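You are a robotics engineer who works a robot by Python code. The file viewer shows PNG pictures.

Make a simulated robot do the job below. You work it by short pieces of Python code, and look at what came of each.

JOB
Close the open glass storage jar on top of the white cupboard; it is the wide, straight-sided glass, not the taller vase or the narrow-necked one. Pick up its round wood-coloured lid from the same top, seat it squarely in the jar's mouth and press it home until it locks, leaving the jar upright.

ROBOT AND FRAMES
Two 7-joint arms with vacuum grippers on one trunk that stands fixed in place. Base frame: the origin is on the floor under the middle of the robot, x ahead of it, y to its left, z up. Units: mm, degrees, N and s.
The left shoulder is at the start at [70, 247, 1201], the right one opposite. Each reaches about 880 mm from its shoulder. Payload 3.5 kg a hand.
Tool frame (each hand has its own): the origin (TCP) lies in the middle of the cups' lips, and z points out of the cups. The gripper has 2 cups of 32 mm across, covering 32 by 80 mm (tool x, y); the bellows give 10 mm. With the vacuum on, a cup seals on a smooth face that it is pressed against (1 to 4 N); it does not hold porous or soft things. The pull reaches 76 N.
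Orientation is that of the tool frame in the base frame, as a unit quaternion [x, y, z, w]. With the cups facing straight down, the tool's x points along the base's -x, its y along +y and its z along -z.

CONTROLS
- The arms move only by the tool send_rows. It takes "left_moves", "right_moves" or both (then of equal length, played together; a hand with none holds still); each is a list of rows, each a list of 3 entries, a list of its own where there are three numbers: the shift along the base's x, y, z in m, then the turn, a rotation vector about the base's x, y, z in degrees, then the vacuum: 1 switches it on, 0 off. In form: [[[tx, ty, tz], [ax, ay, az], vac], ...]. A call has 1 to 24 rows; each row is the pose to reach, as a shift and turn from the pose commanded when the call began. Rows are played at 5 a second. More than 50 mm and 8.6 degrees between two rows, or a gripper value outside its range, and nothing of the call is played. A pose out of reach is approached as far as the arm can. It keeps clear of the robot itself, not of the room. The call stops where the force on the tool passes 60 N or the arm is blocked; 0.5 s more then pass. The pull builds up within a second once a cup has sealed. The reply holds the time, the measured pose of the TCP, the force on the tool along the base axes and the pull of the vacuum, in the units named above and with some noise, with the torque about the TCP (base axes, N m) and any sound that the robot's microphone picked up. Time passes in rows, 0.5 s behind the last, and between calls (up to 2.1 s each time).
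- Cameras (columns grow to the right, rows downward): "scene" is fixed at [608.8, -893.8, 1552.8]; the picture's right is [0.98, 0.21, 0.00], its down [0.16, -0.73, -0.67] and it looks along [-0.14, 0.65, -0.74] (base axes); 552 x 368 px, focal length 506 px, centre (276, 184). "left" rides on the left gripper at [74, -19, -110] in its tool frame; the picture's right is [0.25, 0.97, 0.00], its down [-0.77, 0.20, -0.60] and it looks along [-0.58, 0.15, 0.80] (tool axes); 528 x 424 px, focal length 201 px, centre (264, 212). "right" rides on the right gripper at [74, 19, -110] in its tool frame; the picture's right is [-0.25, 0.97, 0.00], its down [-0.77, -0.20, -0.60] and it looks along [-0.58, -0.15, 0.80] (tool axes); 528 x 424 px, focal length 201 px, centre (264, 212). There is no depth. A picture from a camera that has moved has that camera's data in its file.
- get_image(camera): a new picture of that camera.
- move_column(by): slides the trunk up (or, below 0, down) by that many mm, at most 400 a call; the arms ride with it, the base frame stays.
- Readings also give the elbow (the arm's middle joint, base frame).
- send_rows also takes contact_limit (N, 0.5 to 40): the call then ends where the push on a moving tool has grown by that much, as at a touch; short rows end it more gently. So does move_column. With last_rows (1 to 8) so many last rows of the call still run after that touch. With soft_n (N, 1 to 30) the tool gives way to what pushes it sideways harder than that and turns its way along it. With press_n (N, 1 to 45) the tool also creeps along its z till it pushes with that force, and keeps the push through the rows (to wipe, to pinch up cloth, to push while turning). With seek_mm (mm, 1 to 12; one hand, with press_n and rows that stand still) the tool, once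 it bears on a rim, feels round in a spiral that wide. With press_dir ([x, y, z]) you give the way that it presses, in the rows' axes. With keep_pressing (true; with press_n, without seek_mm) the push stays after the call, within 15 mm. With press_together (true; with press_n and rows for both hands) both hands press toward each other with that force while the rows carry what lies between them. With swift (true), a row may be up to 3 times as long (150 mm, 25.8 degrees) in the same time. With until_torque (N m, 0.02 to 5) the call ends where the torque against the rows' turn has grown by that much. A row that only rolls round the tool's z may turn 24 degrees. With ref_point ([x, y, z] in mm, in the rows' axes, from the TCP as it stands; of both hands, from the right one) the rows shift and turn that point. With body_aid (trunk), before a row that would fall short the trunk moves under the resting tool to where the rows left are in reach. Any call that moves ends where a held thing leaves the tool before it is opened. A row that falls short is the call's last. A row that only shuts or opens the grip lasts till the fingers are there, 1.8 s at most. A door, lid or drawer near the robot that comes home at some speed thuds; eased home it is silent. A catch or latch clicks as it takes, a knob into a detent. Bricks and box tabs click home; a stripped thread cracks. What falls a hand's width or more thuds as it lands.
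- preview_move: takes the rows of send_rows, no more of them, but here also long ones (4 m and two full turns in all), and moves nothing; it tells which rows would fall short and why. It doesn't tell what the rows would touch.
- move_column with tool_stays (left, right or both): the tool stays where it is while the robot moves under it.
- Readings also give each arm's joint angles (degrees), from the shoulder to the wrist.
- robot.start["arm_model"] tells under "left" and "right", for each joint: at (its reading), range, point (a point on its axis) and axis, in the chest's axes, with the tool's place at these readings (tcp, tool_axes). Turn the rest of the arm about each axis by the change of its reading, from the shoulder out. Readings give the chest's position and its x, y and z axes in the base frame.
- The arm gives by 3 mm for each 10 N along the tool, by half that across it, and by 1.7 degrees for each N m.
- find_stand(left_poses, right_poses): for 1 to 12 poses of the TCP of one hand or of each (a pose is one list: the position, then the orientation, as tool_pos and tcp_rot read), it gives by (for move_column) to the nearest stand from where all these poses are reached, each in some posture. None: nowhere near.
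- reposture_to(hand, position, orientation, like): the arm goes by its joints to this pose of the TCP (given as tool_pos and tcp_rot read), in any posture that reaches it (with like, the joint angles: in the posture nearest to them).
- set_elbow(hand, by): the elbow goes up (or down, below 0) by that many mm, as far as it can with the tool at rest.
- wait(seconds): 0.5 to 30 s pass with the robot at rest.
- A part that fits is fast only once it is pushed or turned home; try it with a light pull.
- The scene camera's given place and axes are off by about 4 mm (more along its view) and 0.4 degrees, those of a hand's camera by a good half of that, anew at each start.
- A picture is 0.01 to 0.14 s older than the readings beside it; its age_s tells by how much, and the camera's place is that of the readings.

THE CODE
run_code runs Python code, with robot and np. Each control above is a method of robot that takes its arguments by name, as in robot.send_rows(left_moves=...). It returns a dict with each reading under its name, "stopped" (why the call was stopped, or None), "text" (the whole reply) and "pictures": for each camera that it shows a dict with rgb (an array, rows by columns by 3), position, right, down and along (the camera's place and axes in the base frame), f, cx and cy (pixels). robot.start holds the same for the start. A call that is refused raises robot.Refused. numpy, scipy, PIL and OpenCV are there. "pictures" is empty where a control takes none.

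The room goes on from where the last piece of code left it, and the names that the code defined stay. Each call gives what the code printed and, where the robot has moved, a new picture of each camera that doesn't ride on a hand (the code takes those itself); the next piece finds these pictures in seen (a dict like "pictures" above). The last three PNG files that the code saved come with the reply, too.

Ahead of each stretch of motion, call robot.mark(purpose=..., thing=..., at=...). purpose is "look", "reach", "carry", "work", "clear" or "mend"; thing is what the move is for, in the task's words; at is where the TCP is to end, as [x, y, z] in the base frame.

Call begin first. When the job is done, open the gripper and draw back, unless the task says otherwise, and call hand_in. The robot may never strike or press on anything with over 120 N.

Request:
begin()

```text
The code runs in /workdir/runs/start0.
time_s: 0.0
left_tool_pos: [512.9, -79.1, 1124.7]
left_tcp_rot: [0.0, 1.0, 0.0, 0.0]
left_contact_force: [0.5, 0.8, 0.2]
left_torque: [0.0, 0.02, 0.0]
left_pull: 0.0
left_joint angles: [136.2, -13.9, 52.9, 77.3, 49.1, -53.7, 6.2]
left_elbow: [319.4, 135.8, 1433.5]
right_tool_pos: [304.1, -458.3, 1104.4]
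right_tcp_rot: [0.001, 1.0, 0.0, 0.001]
right_contact_force: [0.4, 0.6, 1.1]
right_torque: [-0.01, -0.01, 0.04]
right_pull: 0.2
right_joint angles: [155.6, -6.3, -60.6, 133.6, -30.1, -35.1, -39.2]
right_elbow: [230.5, -234.0, 1520.8]
trunk travel left (down, up): [-697.0, 143.0]
chest position: [-0.3, 0.1, 1201.4]
chest axes: [[1.0, -0.0004, -0.0001], [0.0004, 1.0, 0.0002], [0.0001, -0.0002, 1.0]]
at 0 s; pictures: scene
```

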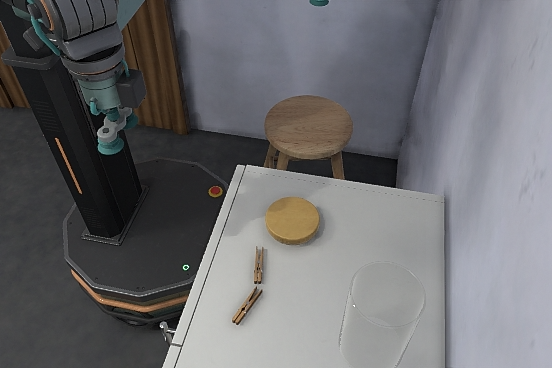

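```python
from PIL import Image
import cv2, json
print(robot.start.keys())
P={}
for c in ['scene','left','right']:
    r=robot.get_image(camera=c)
    p=r['pictures'][c]; P[c]=p
    print(c,{k:v for k,v in p.items() if k!='rgb'})
    Image.fromarray(p['rgb']).resize((p['rgb'].shape[1]*2,p['rgb'].shape[0]*2),Image.LANCZOS).save(c+'.png')
print(r['text'])
print(robot.start['arm_model'])
```

```text
dict_keys(['stopped', 'text', 'time_s', 'left_tool_pos', 'left_tcp_rot', 'left_contact_force', 'left_torque', 'left_pull', 'left_joint angles', 'left_elbow', 'right_tool_pos', 'right_tcp_rot', 'right_contact_force', 'right_torque', 'right_pull', 'right_joint angles', 'right_elbow', 'trunk travel left (down, up)', 'chest position', 'chest axes', 'pictures', 'arm_model'])
scene {'position': array([ 608.8, -893.8, 1552.8]), 'right': array([0.9777, 0.2099, 0.    ]), 'down': array([ 0.1563, -0.728 , -0.6675]), 'along': array([-0.1401,  0.6527, -0.7446]), 'f': 505.5, 'cx': 276.0, 'cy': 184.0, 'age_s': 0.068}
left {'position': array([ 438.8,  -98.8, 1233.1]), 'right': array([-0.2517,  0.9678,  0.0016]), 'down': array([0.771 , 0.1995, 0.6047]), 'along': array([ 0.5849,  0.1534, -0.7964]), 'f': 200.6, 'cx': 264.0, 'cy': 212.0, 'age_s': 0.015}
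right {'position': array([ 229.9, -438.7, 1213.8]), 'right': array([2.536e-01, 9.673e-01, 4.000e-04]), 'down': array([ 0.7708, -0.2024,  0.6041]), 'along': array([ 0.5844, -0.1528, -0.7969]), 'f': 200.6, 'cx': 264.0, 'cy': 212.0, 'age_s': 0.038}
taken
{'left': {'at': [136.21, -13.88, 52.9, 77.31, 49.07, -53.69, 6.18], 'range': [[-66.0, 170.0], [-23.0, 147.0], [-147.0, 147.0], [2.0, 144.0], [-84.0, 84.0], [-115.0, 115.0], [-172.0, 172.0]], 'point': [[69.8, 174.4, 0.1], [69.8, 246.9, 0.0], [141.8, 221.2, 75.2], [319.2, 137.1, 233.2], [451.0, -71.8, 158.9], [513.3, -78.5, 112.9], [513.2, -78.5, 57.9]], 'axis': [[0.0, -1.0, 0.0002], [-0.722, 0.0001, 0.6919], [-0.6717, 0.2398, -0.701], [0.676, 0.5855, -0.4474], [0.5887, -0.0639, 0.8058], [-0.108, -0.9941, 0.0001], [0.0001, 0.0001, 1.0]], 'slides': [False, False, False, False, False, False, False], 'tcp': [513.2, -78.5, -77.1], 'tool_axes': [[-1.0, 0.0004, 0.0001], [0.0004, 1.0, -0.0001], [-0.0001, -0.0001, -1.0]]}, 'right': {'at': [155.57, -6.33, -60.56, 133.59, -30.06, -35.1, -39.18], 'range': [[-66.0, 170.0], [-23.0, 147.0], [-147.0, 147.0], [2.0, 144.0], [-84.0, 84.0], [-115.0, 115.0], [-172.0, 172.0]], 'point': [[69.8, -174.0, 0.1], [69.8, -246.5, 0.1], [113.9, -234.7, 97.1], [231.8, -234.0, 319.8], [269.3, -430.1, 156.5], [304.0, -458.4, 92.9], [304.0, -458.4, 37.9]], 'axis': [[0.0, -1.0, 0.0002], [0.9105, -0.0001, -0.4135], [0.411, 0.1103, 0.9049], [0.7705, 0.4885, -0.4095], [-0.6336, 0.5169, -0.5756], [-0.6321, -0.7749, -0.0001], [0.0006, -0.0004, -1.0]], 'slides': [False, False, False, False, False, False, False], 'tcp': [304.1, -458.4, -97.1], 'tool_axes': [[-1.0, 0.0004, -0.0006], [0.0004, 1.0, -0.0004], [0.0006, -0.0004, -1.0]]}}
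at 0 s; pictures: scene.png, left.png, right.png
```

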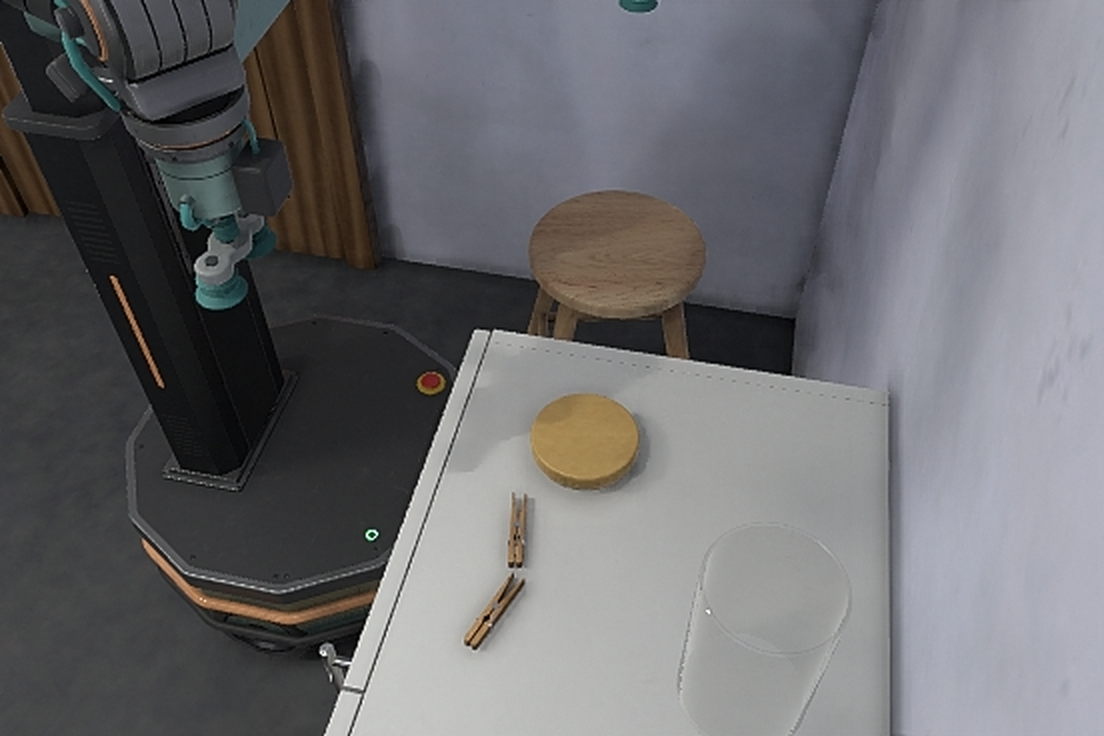

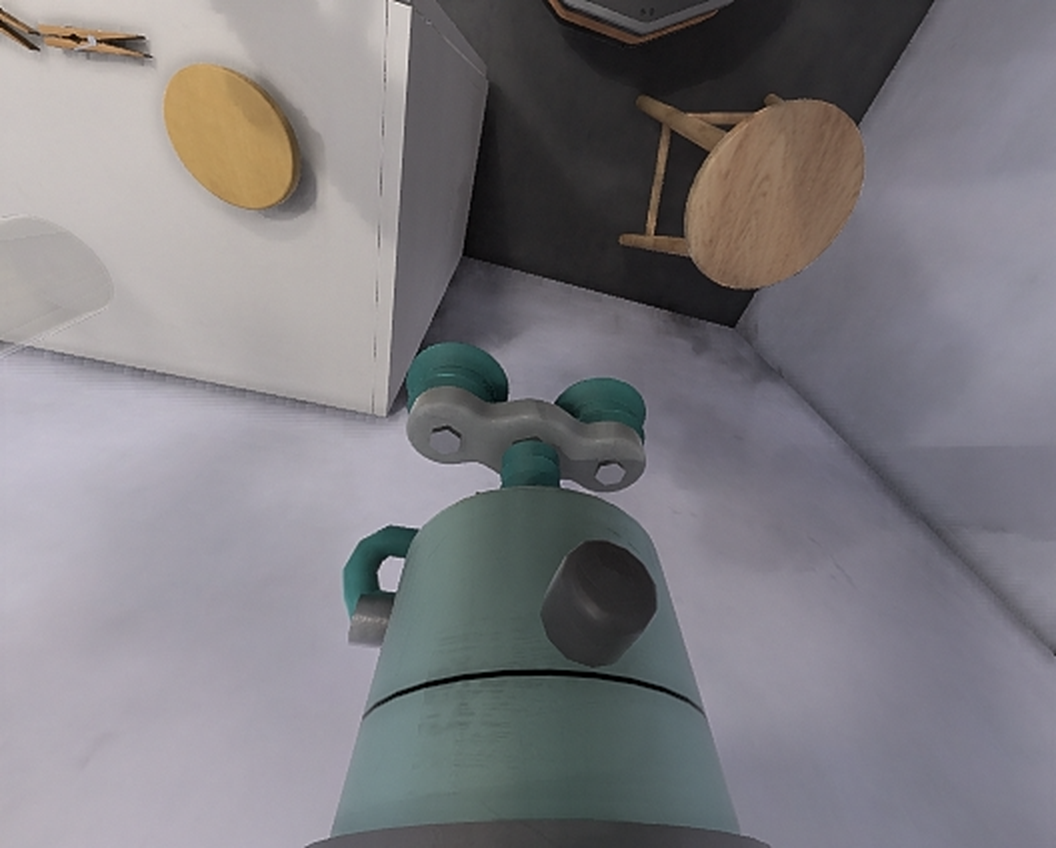

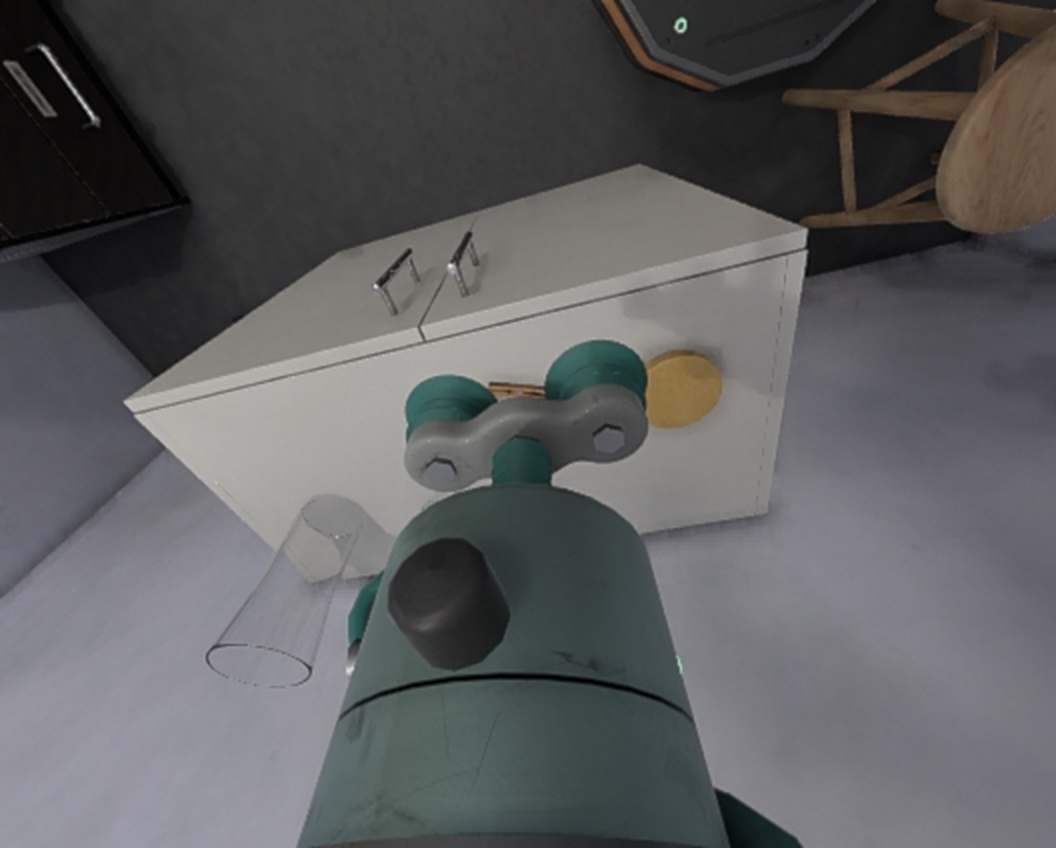

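```python
def grab(c,n=8):
    ps=[robot.get_image(camera=c)['pictures'][c] for _ in range(n)]
    p=dict(ps[-1]); p['avg']=np.mean([q['rgb'].astype(float) for q in ps],0)
    for k in ['position','right','down','along']:
        p[k]=np.mean([q[k] for q in ps],0)
    return p
def ray(p,u,v):
    d=p['along']+p['right']*(u-p['cx'])/p['f']+p['down']*(v-p['cy'])/p['f']
    return d/np.linalg.norm(d)
def onz(p,u,v,z):
    d=ray(p,u,v); return p['position']+d*(z-p['position'][2])/d[2]
def proj(p,X):
    d=np.asarray(X,float)-p['position']
    w=d@p['along']
    return np.stack([p['cx']+p['f']*(d@p['right'])/w,p['cy']+p['f']*(d@p['down'])/w],-1)
def tri(obs):
    A=np.zeros((3,3));b=np.zeros(3)
    for p,u,v in obs:
        d=ray(p,u,v);M=np.eye(3)-np.outer(d,d);A+=M;b+=M@p['position']
    X=np.linalg.solve(A,b)
    return X,[np.round(proj(p,X)-[u,v],2) for p,u,v in obs]
def crop(p,box,s,name,lo=None,hi=None,pts=None):
    x0,y0,x1,y1=box
    a=p['avg'][y0:y1,x0:x1]
    if lo is not None: a=(a-lo)/(hi-lo)*255
    a=cv2.resize(np.clip(a,0,255).astype(np.float32),None,fx=s,fy=s,interpolation=cv2.INTER_CUBIC)
    a=np.ascontiguousarray(np.clip(a,0,255).astype(np.uint8))
    if pts is not None:
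        for q in pts:
            cv2.circle(a,(int(round((q[0]-x0)*s)),int(round((q[1]-y0)*s))),1,(255,0,0),-1)
    Image.fromarray(a).save(name)
S=grab('scene',12);L0=grab('left');R0=grab('right')
print(tri([(S,474/2,329/2),(L0,410/2,4/2),(R0,807/2,229/2)]))
print(tri([(S,492/2,331/2),(L0,410/2,6/2),(R0,807/2,250/2)]))
print(tri([(S,888/2,391/2),(L0,387/2,416/2),(R0,768/2,513/2)]))
print(tri([(S,585/2,435/2),(L0,229/2,137/2),(R0,678/2,391/2)]))
crop(S,(250,180,340,260),10,'a.png')
crop(S,(320,245,440,368),8,'b.png',130,200)
crop(L0,(0,10,170,200),5,'c.png')
```

```text
(array([ 382.92557066, -201.39738049,  798.91680651]), [array([2.47, 2.01]), array([ 1.04, -9.98]), array([0.68, 3.05])])
(array([ 395.92661697, -201.18060905,  802.92859627]), [array([-0.49,  0.54]), array([-0.14,  0.56]), array([0.91, 0.02])])
(array([ 792.53631816, -200.56688534,  802.6975168 ]), [array([-1.18,  1.19]), array([-0.2 ,  1.06]), array([ 0.64, -0.13])])
(array([ 514.74266034, -333.42199837,  825.37890972]), [array([-2.41,  1.04]), array([0.87, 2.11]), array([0.86, 0.62])])
at 0 s; pictures: a.png, b.png, c.png
```

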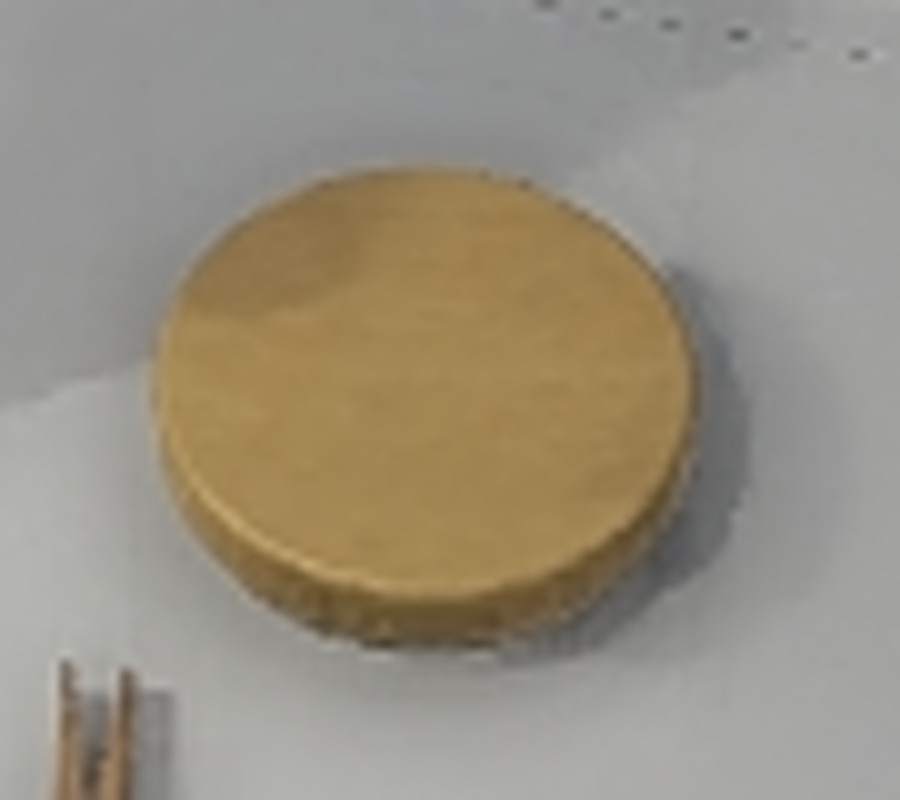

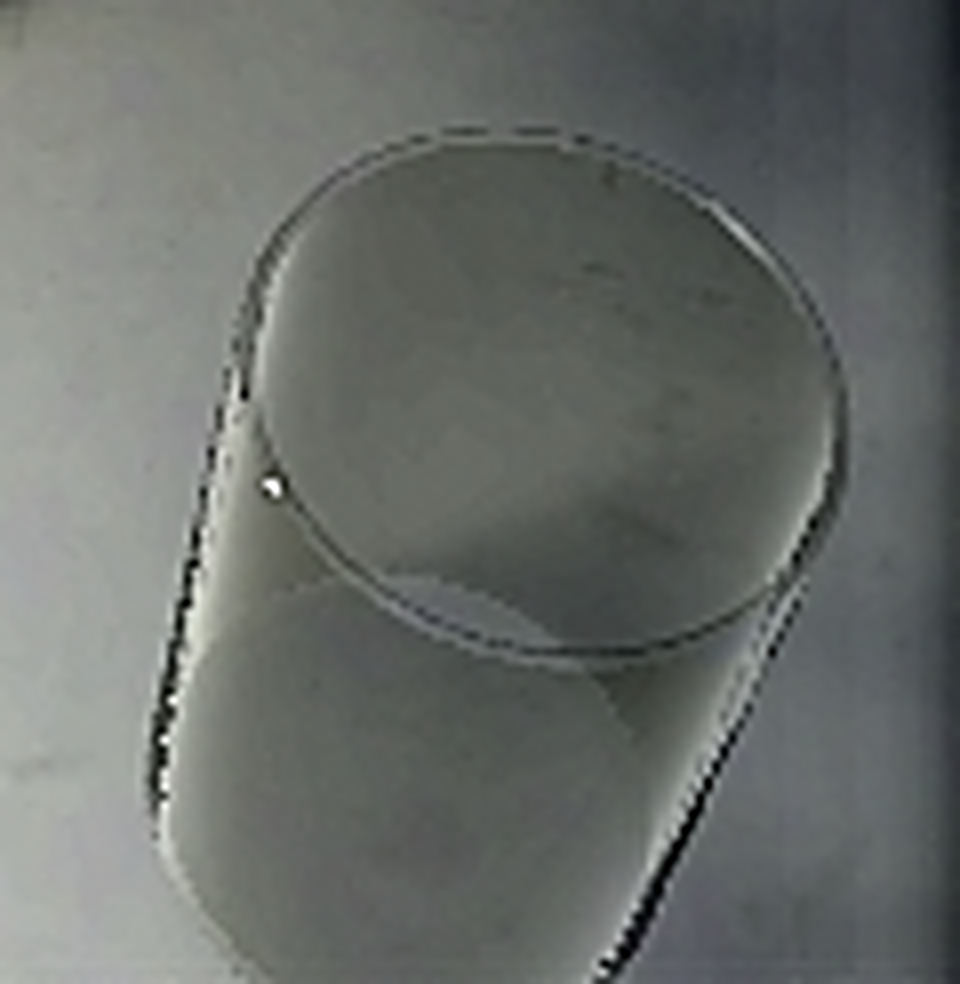

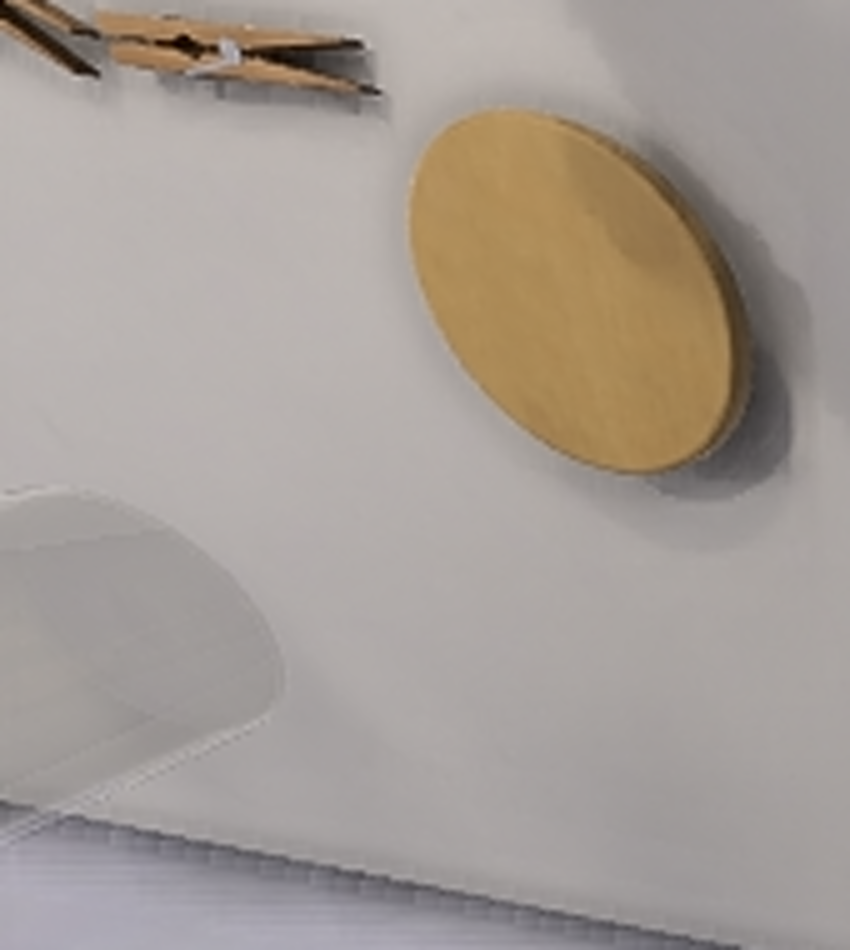

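```python
from scipy.optimize import least_squares
def circ(c,r,n=720):
    t=np.linspace(0,2*np.pi,n,endpoint=False)
    return np.stack([c[0]+r*np.cos(t),c[1]+r*np.sin(t),np.full(n,c[2])],1)
def cres(p,pts,c,r):
    X=np.array([onz(p,u,v,c[2]) for u,v in pts])
    return np.hypot(X[:,0]-c[0],X[:,1]-c[1])-r
def fitz(p,pts,z):
    X=np.array([onz(p,u,v,z) for u,v in pts])
    s=least_squares(lambda a:cres(p,pts,[a[0],a[1],z],a[2]),[*X[:,:2].mean(0),45])
    return np.round(s.x,1),np.round(np.std(s.fun),2)
lidS=np.array([(420,168),(300,187),(200,262),(158,380),(190,480),(290,562),(420,594),(560,566),(660,484),(697,380),(655,262),(540,187)])/10+[250,180]
lidL=np.array([(500,108),(430,145),(409,220),(440,330),(520,425),(630,474),(700,450),(731,370),(710,270),(640,175),(570,125)])/5+[0,10]
for z in [815,820,825,830]: print(z,fitz(S,lidS,z),fitz(L0,lidL,z))
rimS=np.array([(500,130),(380,155),(285,228),(243,340),(255,430),(310,530),(420,625),(580,668),(700,645),(800,575),(850,440),(815,310),(720,205),(620,150)])/8+[320,245]
for z in [900,920,940,960,980]: print(z,fitz(S,rimS,z))
botS=np.array([(200,660),(280,598),(400,572),(500,605),(600,685),(640,745),(160,830),(200,920),(250,975)])/8+[320,245]
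botL=np.array([(70,490),(150,517),(230,580),(275,645),(286,685),(265,720)])/5+[0,10]
for z in [802,808]: print(z,fitz(S,botS,z),fitz(L0,botL,z))
crop(R0,(80,220,240,360),6,'a.png',60,170)
crop(R0,(300,160,380,230),10,'b.png')
```

```text
815 (array([ 517.5, -321.2,   50. ]), np.float64(0.45)) (array([ 518. , -339.8,   50.3]), np.float64(0.32))
820 (array([ 518.1, -325.1,   49.7]), np.float64(0.44)) (array([ 517.1, -337. ,   49.7]), np.float64(0.32))
825 (array([ 518.7, -328.9,   49.3]), np.float64(0.44)) (array([ 516.1, -334.1,   49.1]), np.float64(0.31))
830 (array([ 519.3, -332.8,   49. ]), np.float64(0.44)) (array([ 515.2, -331.2,   48.5]), np.float64(0.31))
900 (array([ 689.8, -495.6,   54.5]), np.float64(0.27))
920 (array([ 687.3, -507.8,   52.9]), np.float64(0.26))
940 (array([ 684.8, -520. ,   51.2]), np.float64(0.25))
960 (array([ 682.4, -532.2,   49.5]), np.float64(0.24))
980 (array([ 679.9, -544.4,   47.8]), np.float64(0.24))
802 (array([ 682.1, -533.5,   48.2]), np.float64(0.45)) (array([ 680.8, -540.3,   49. ]), np.float64(0.48))
808 (array([ 681.5, -536.4,   47.8]), np.float64(0.44)) (array([ 677.4, -534.2,   48.3]), np.float64(0.48))
at 0 s; pictures: a.png, b.png
```

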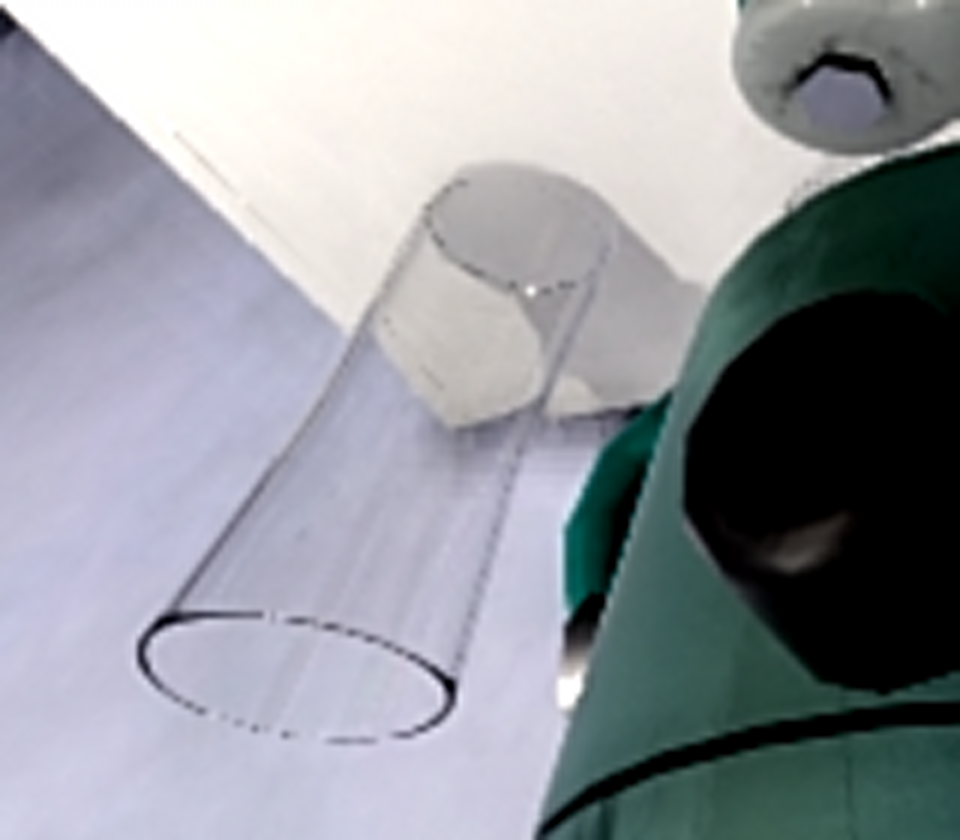

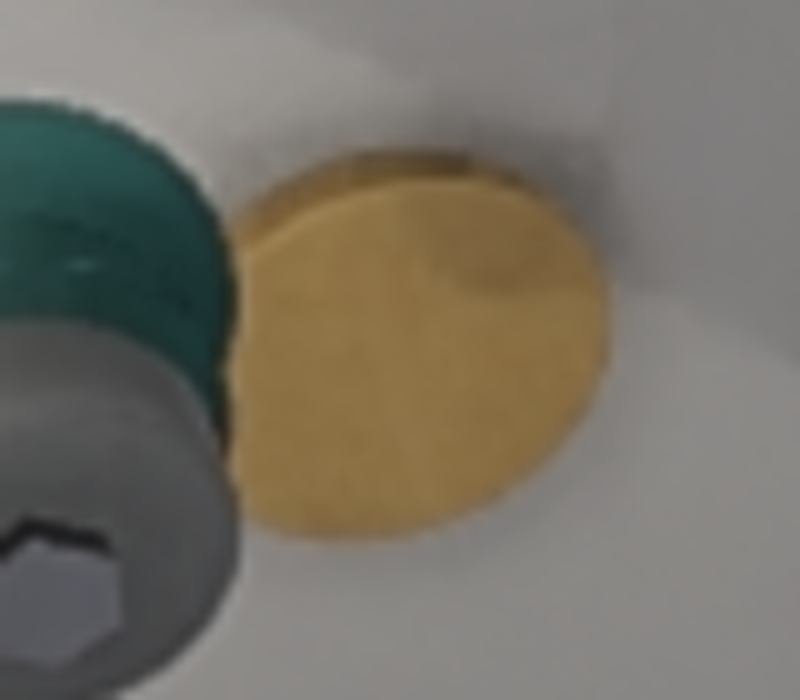

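```python
vb=np.array([(425,215),(470,165),(560,178),(613,240),(580,283),(500,285),(450,255)])/6+[80,220]
vt=np.array([(140,655),(175,617),(270,615),(380,640),(455,692),(420,732),(340,741),(230,720),(165,693)])/6+[80,220]
print(fitz(R0,vb,804))
for z in [1000,1030,1060]: print(z,fitz(R0,vt,z))
lidR=np.array([(450,178),(560,215),(610,310),(570,430),(470,512),(340,541),(260,520),(330,205),(260,250)])/10+[300,160]
for z in [820,825,830]: print(z,fitz(R0,lidR,z))
p0=np.array(robot.start['right_tool_pos'])
W=[[517,-332,900],[517,-332,822],[540,-360,1000],[682,-535,1020],[682,-535,965]]
for yaw in [0,-30,30]:
    r=robot.preview_move(right_moves=[[list((np.array(w)-p0)/1000),[0,0,yaw],0] for w in W])
    print(yaw,r['text'])
```

```text
(array([ 628. , -855.3,   48.6]), np.float64(1.69))
1000 (array([ 667.5, -895.8,   60.8]), np.float64(1.0))
1030 (array([ 606.1, -831.7,   52.3]), np.float64(0.86))
1060 (array([ 544.7, -767.6,   43.7]), np.float64(0.72))
820 (array([ 521.2, -333.5,   49.5]), np.float64(0.47))
825 (array([ 517.5, -334.8,   48.8]), np.float64(0.46))
830 (array([ 513.8, -336.2,   48.2]), np.float64(0.45))
0 every row is in reach
-30 every row is in reach
30 every row is in reach
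at 0 s; pictures: scene
```

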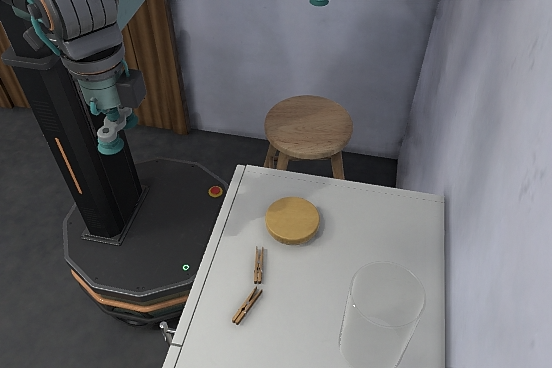

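```python
from scipy.spatial.transform import Rotation as Rot
def bez(ctrl,n):
    ctrl=np.array(ctrl,float)
    def B(t):
        q=ctrl.copy()
        while len(q)>1: q=q[:-1]*(1-t)+q[1:]*t
        return q[0]
    T=np.linspace(0,1,400);C=np.array([B(t) for t in T])
    s=np.r_[0,np.cumsum(np.linalg.norm(np.diff(C,axis=0),axis=1))];s/=s[-1]
    u=np.arange(1,n+1)/n;u=u*u*(3-2*u)
    return np.array([B(np.interp(x,s,T)) for x in u]),u
def rows(ctrl,n,vac,turn=(0,0,0)):
    C,u=bez(ctrl,n)
    return [[[float(x) for x in (c-np.array(ctrl[0]))/1000],[float(x) for x in np.array(turn)*k],vac] for c,k in zip(C,u)]
def show(r):
    print('\n'.join(l for l in r['text'].split('\n') if not l.startswith('left_') and not l.startswith('chest axes')))
def save(p,name,s=2):
    Image.fromarray(np.clip(p['avg'],0,255).astype(np.uint8)).resize((p['rgb'].shape[1]*s,p['rgb'].shape[0]*s),Image.LANCZOS).save(name)
robot.mark(purpose='reach',thing='round wood-coloured lid',at=[517,-333,826])
cmd=np.array([512,-336,920.])
r=robot.send_rows(right_moves=rows([p0,[490,-350,1020],cmd],12,0));show(r)
R1=grab('right');S1=grab('scene');save(R1,'a.png');save(S1,'b.png')
```

```text
time_s: 2.9
right_tool_pos: [512.5, -335.9, 919.1]
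right_tcp_rot: [0.001, 1.0, 0.0, 0.001]
right_contact_force: [0.2, -0.8, 0.1]
right_torque: [0.03, 0.01, 0.03]
right_pull: 0.0
right_joint angles: [124.6, -7.8, -27.8, 106.2, -28.9, -20.3, 0.1]
right_elbow: [378.1, -213.7, 1381.7]
right joints allow a turn about the tool's z of: [190.0, -90.0]
trunk travel left (down, up): [-697.0, 143.0]
chest position: [0.4, 0.0, 1202.8]
at 3 s; pictures: scene, a.png, b.png
```

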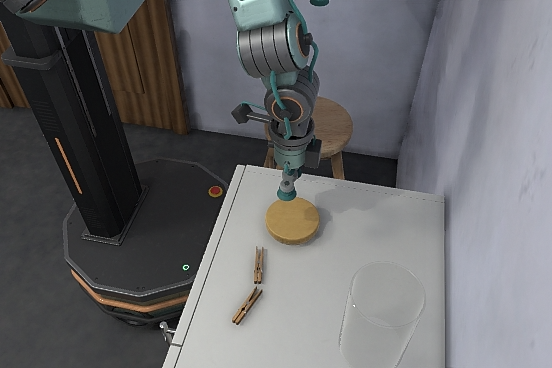

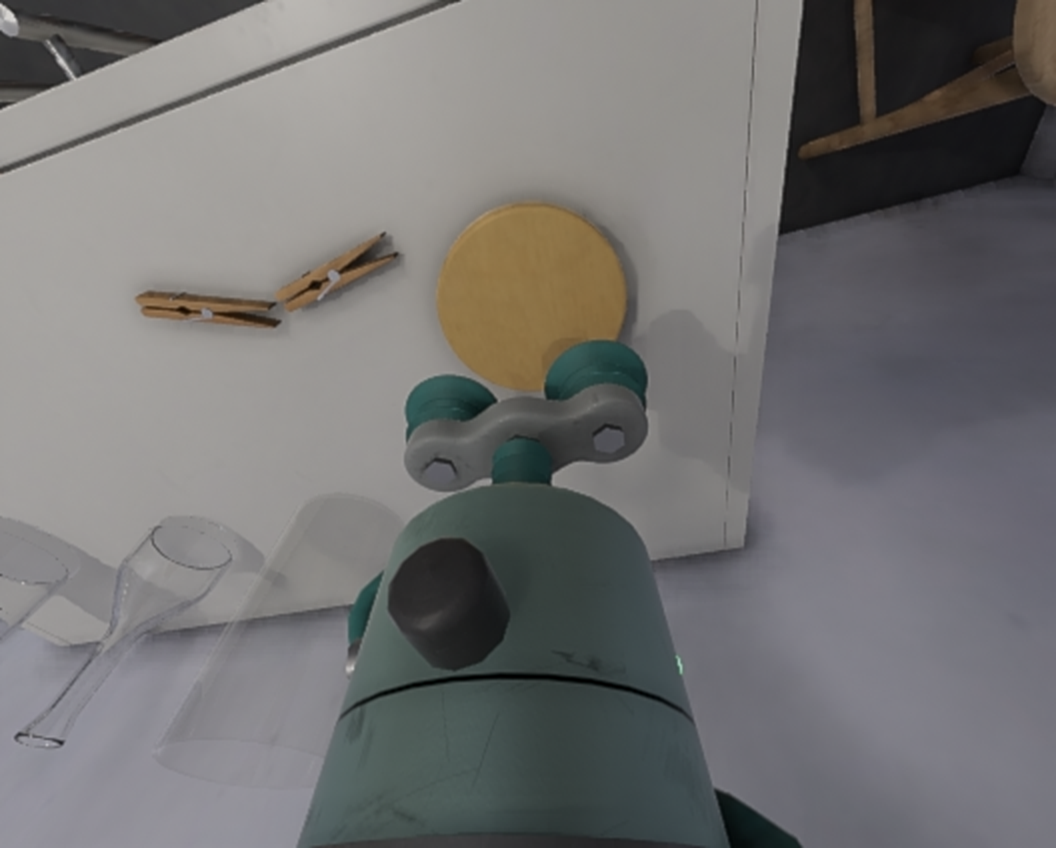

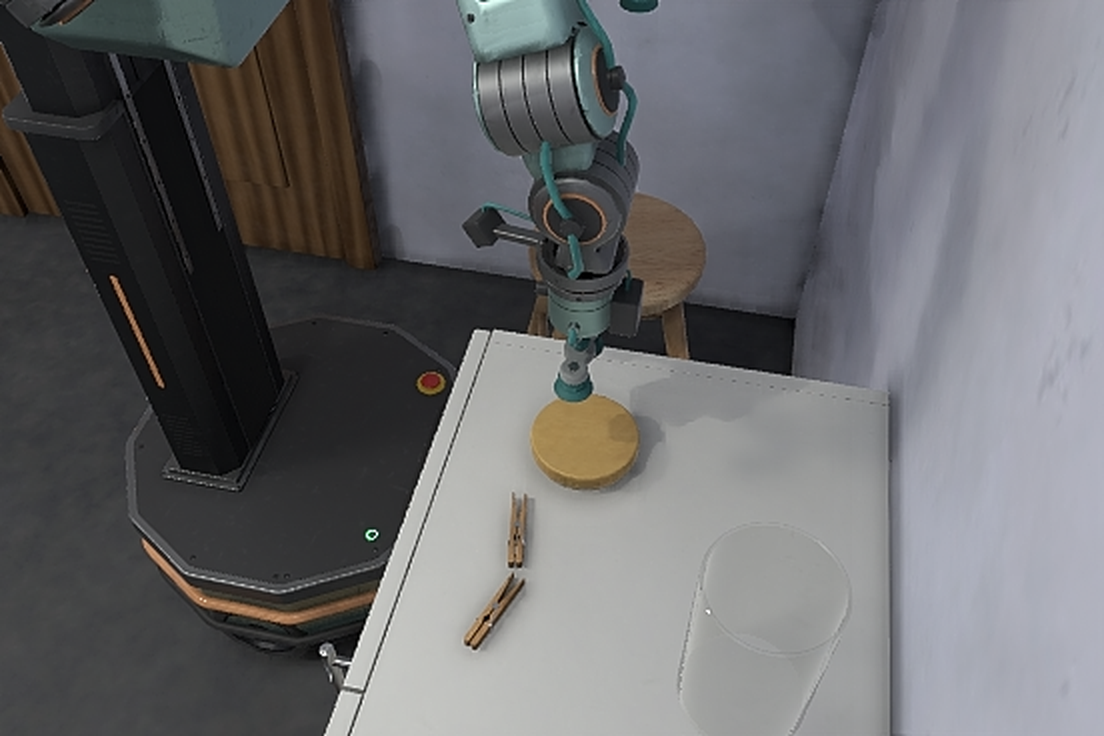

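```python
T1=np.array(r['right_tool_pos'])
print(R1['position'],R1['right'],R1['down'],R1['along'])
pts=np.vstack([proj(R1,circ([517,-333,826],49,90)),proj(R1,circ(T1+[0,24,0],16,40)),proj(R1,circ(T1+[0,-24,0],16,40))])
crop(R1,(190,90,335,250),7,'a.png',pts=pts)
pts=np.vstack([proj(R1,circ([682,-535,963],49,60)),proj(R1,circ([682,-535,803],49,60))])
crop(R1,(60,235,215,405),6,'b.png',90,160,pts=pts)
pts=np.vstack([proj(S1,circ(T1+[0,24,0],16,40)),proj(S1,circ(T1+[0,-24,0],16,40))])
crop(S1,(260,150,320,215),14,'c.png',pts=pts)
```

```text
[ 438.7 -315.4 1028.6] [2.544e-01 9.671e-01 3.000e-04] [ 0.7697 -0.2027  0.6053] [ 0.5855 -0.1537 -0.796 ]
at 3 s; pictures: a.png, b.png, c.png
```

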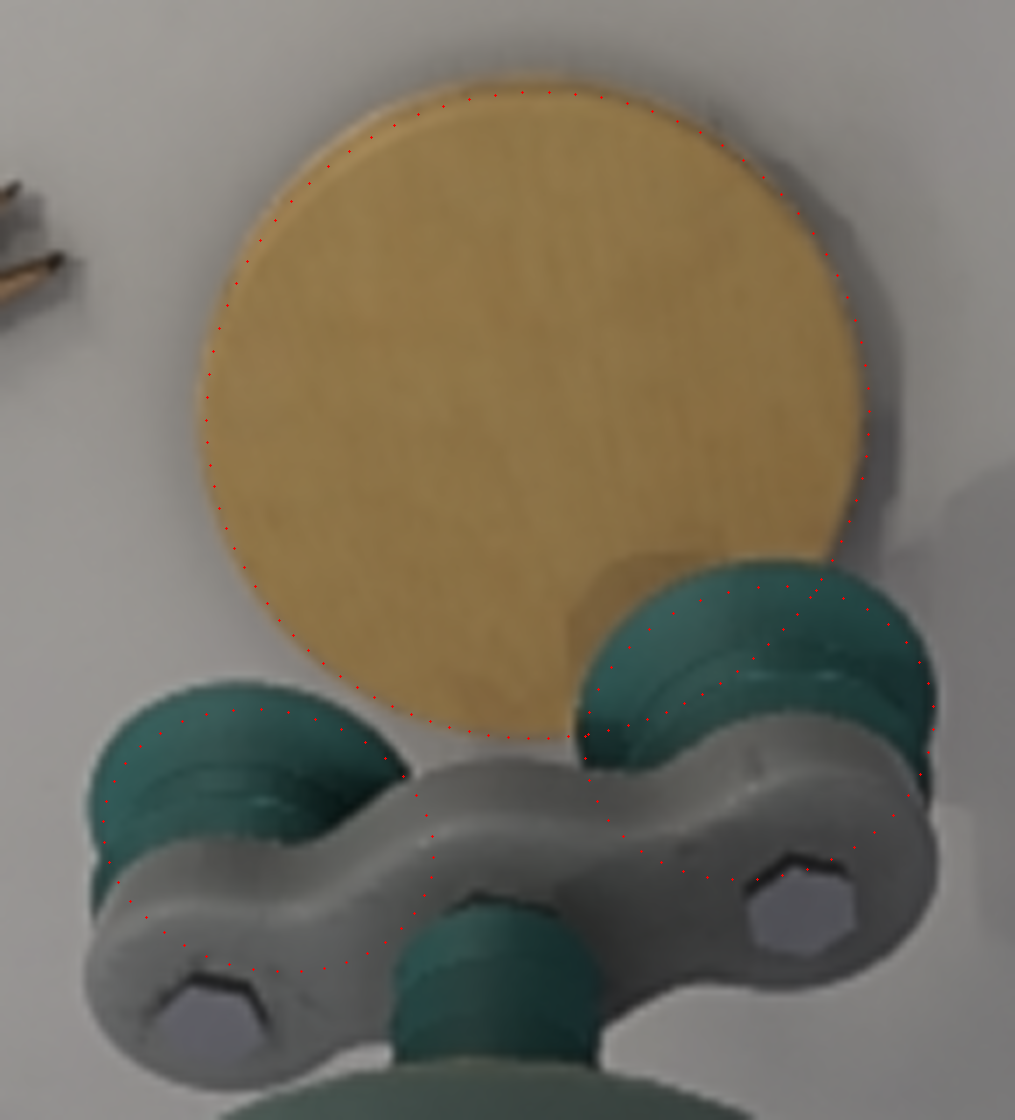

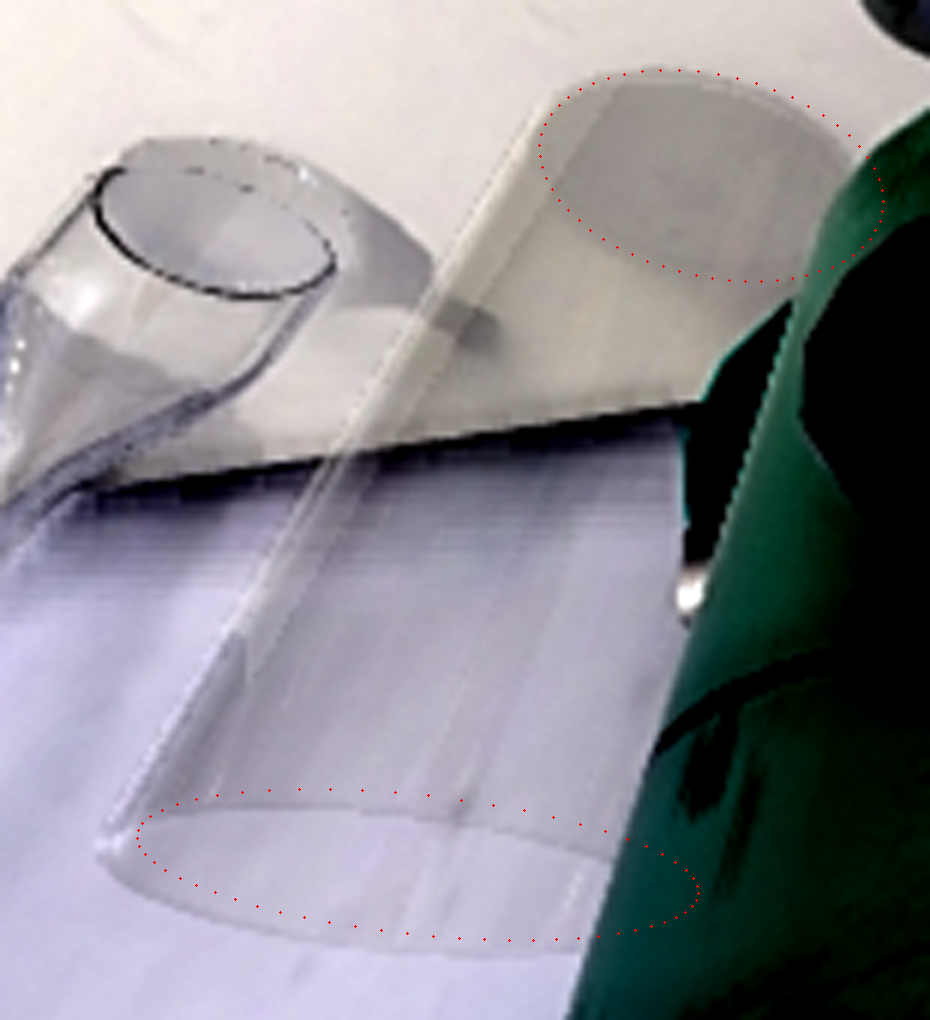

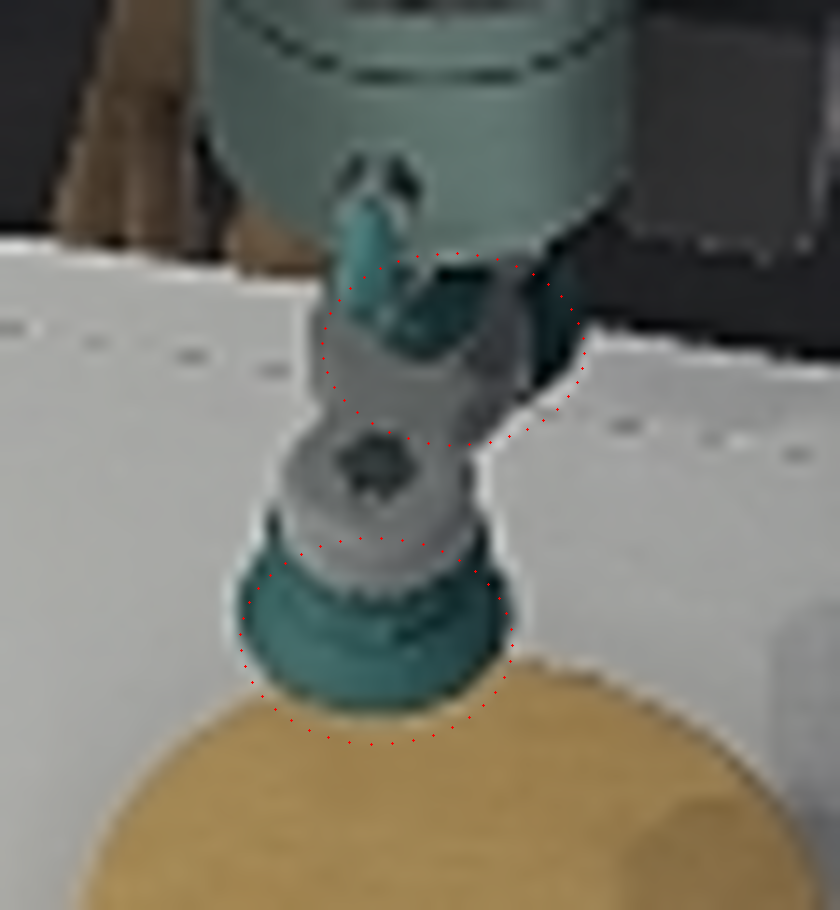

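```python
from scipy.ndimage import map_coordinates, gaussian_filter1d
def edges(p,c,r,angs,chan,w=5,sign=-1):
    out=[]
    img=chan(p['avg'])
    for a in np.radians(angs):
        f=lambda a,rr: proj(p,np.array(c)+[rr*np.cos(a),rr*np.sin(a),0])
        q=f(a,r);t=f(a+.01,r)-q;n=np.array([t[1],-t[0]]);n/=np.linalg.norm(n)
        if n@(f(a,r+1)-q)<0:n=-n
        s=np.arange(-w,w+.01,.1);xy=q+s[:,None]*n-.5
        v=map_coordinates(img,[xy[:,1],xy[:,0]],order=3,mode='nearest')
        g=gaussian_filter1d(v,5,order=1)*sign
        out.append(q+s[np.argmax(g)]*n)
    return np.array(out)
teal=lambda a:-a[...,0]
wood=lambda a:a[...,0]-a[...,2]
cupRp=edges(R1,T1+[-2.5,24,0],16,np.arange(95,270,10),teal,4)
cupRm=edges(R1,T1+[-2.5,-24,0],16,np.arange(95,240,10),teal,4)
cupS1=edges(S1,T1+[0,-24+4,0],16,np.arange(195,375,12),teal,3)
cupS0=edges(S,p0+[0,-24+4,0],16,np.arange(215,395,12),lambda a:a[...,1]-a[...,0],3)
lidR1=edges(R1,[517,-334,826],49,np.r_[np.arange(-90,-15,6),np.arange(50,85,6)],wood,3)
crop(R1,(190,90,335,250),7,'a.png',pts=np.vstack([cupRp,cupRm,lidR1]))
crop(S1,(260,150,320,215),14,'b.png',pts=cupS1)
crop(S,(85,105,150,165),14,'c.png',pts=np.vstack([cupS0,proj(S,circ(p0+[0,-24,0],16,100))]))
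```

```text
at 3 s; pictures: a.png, b.png, c.png
```

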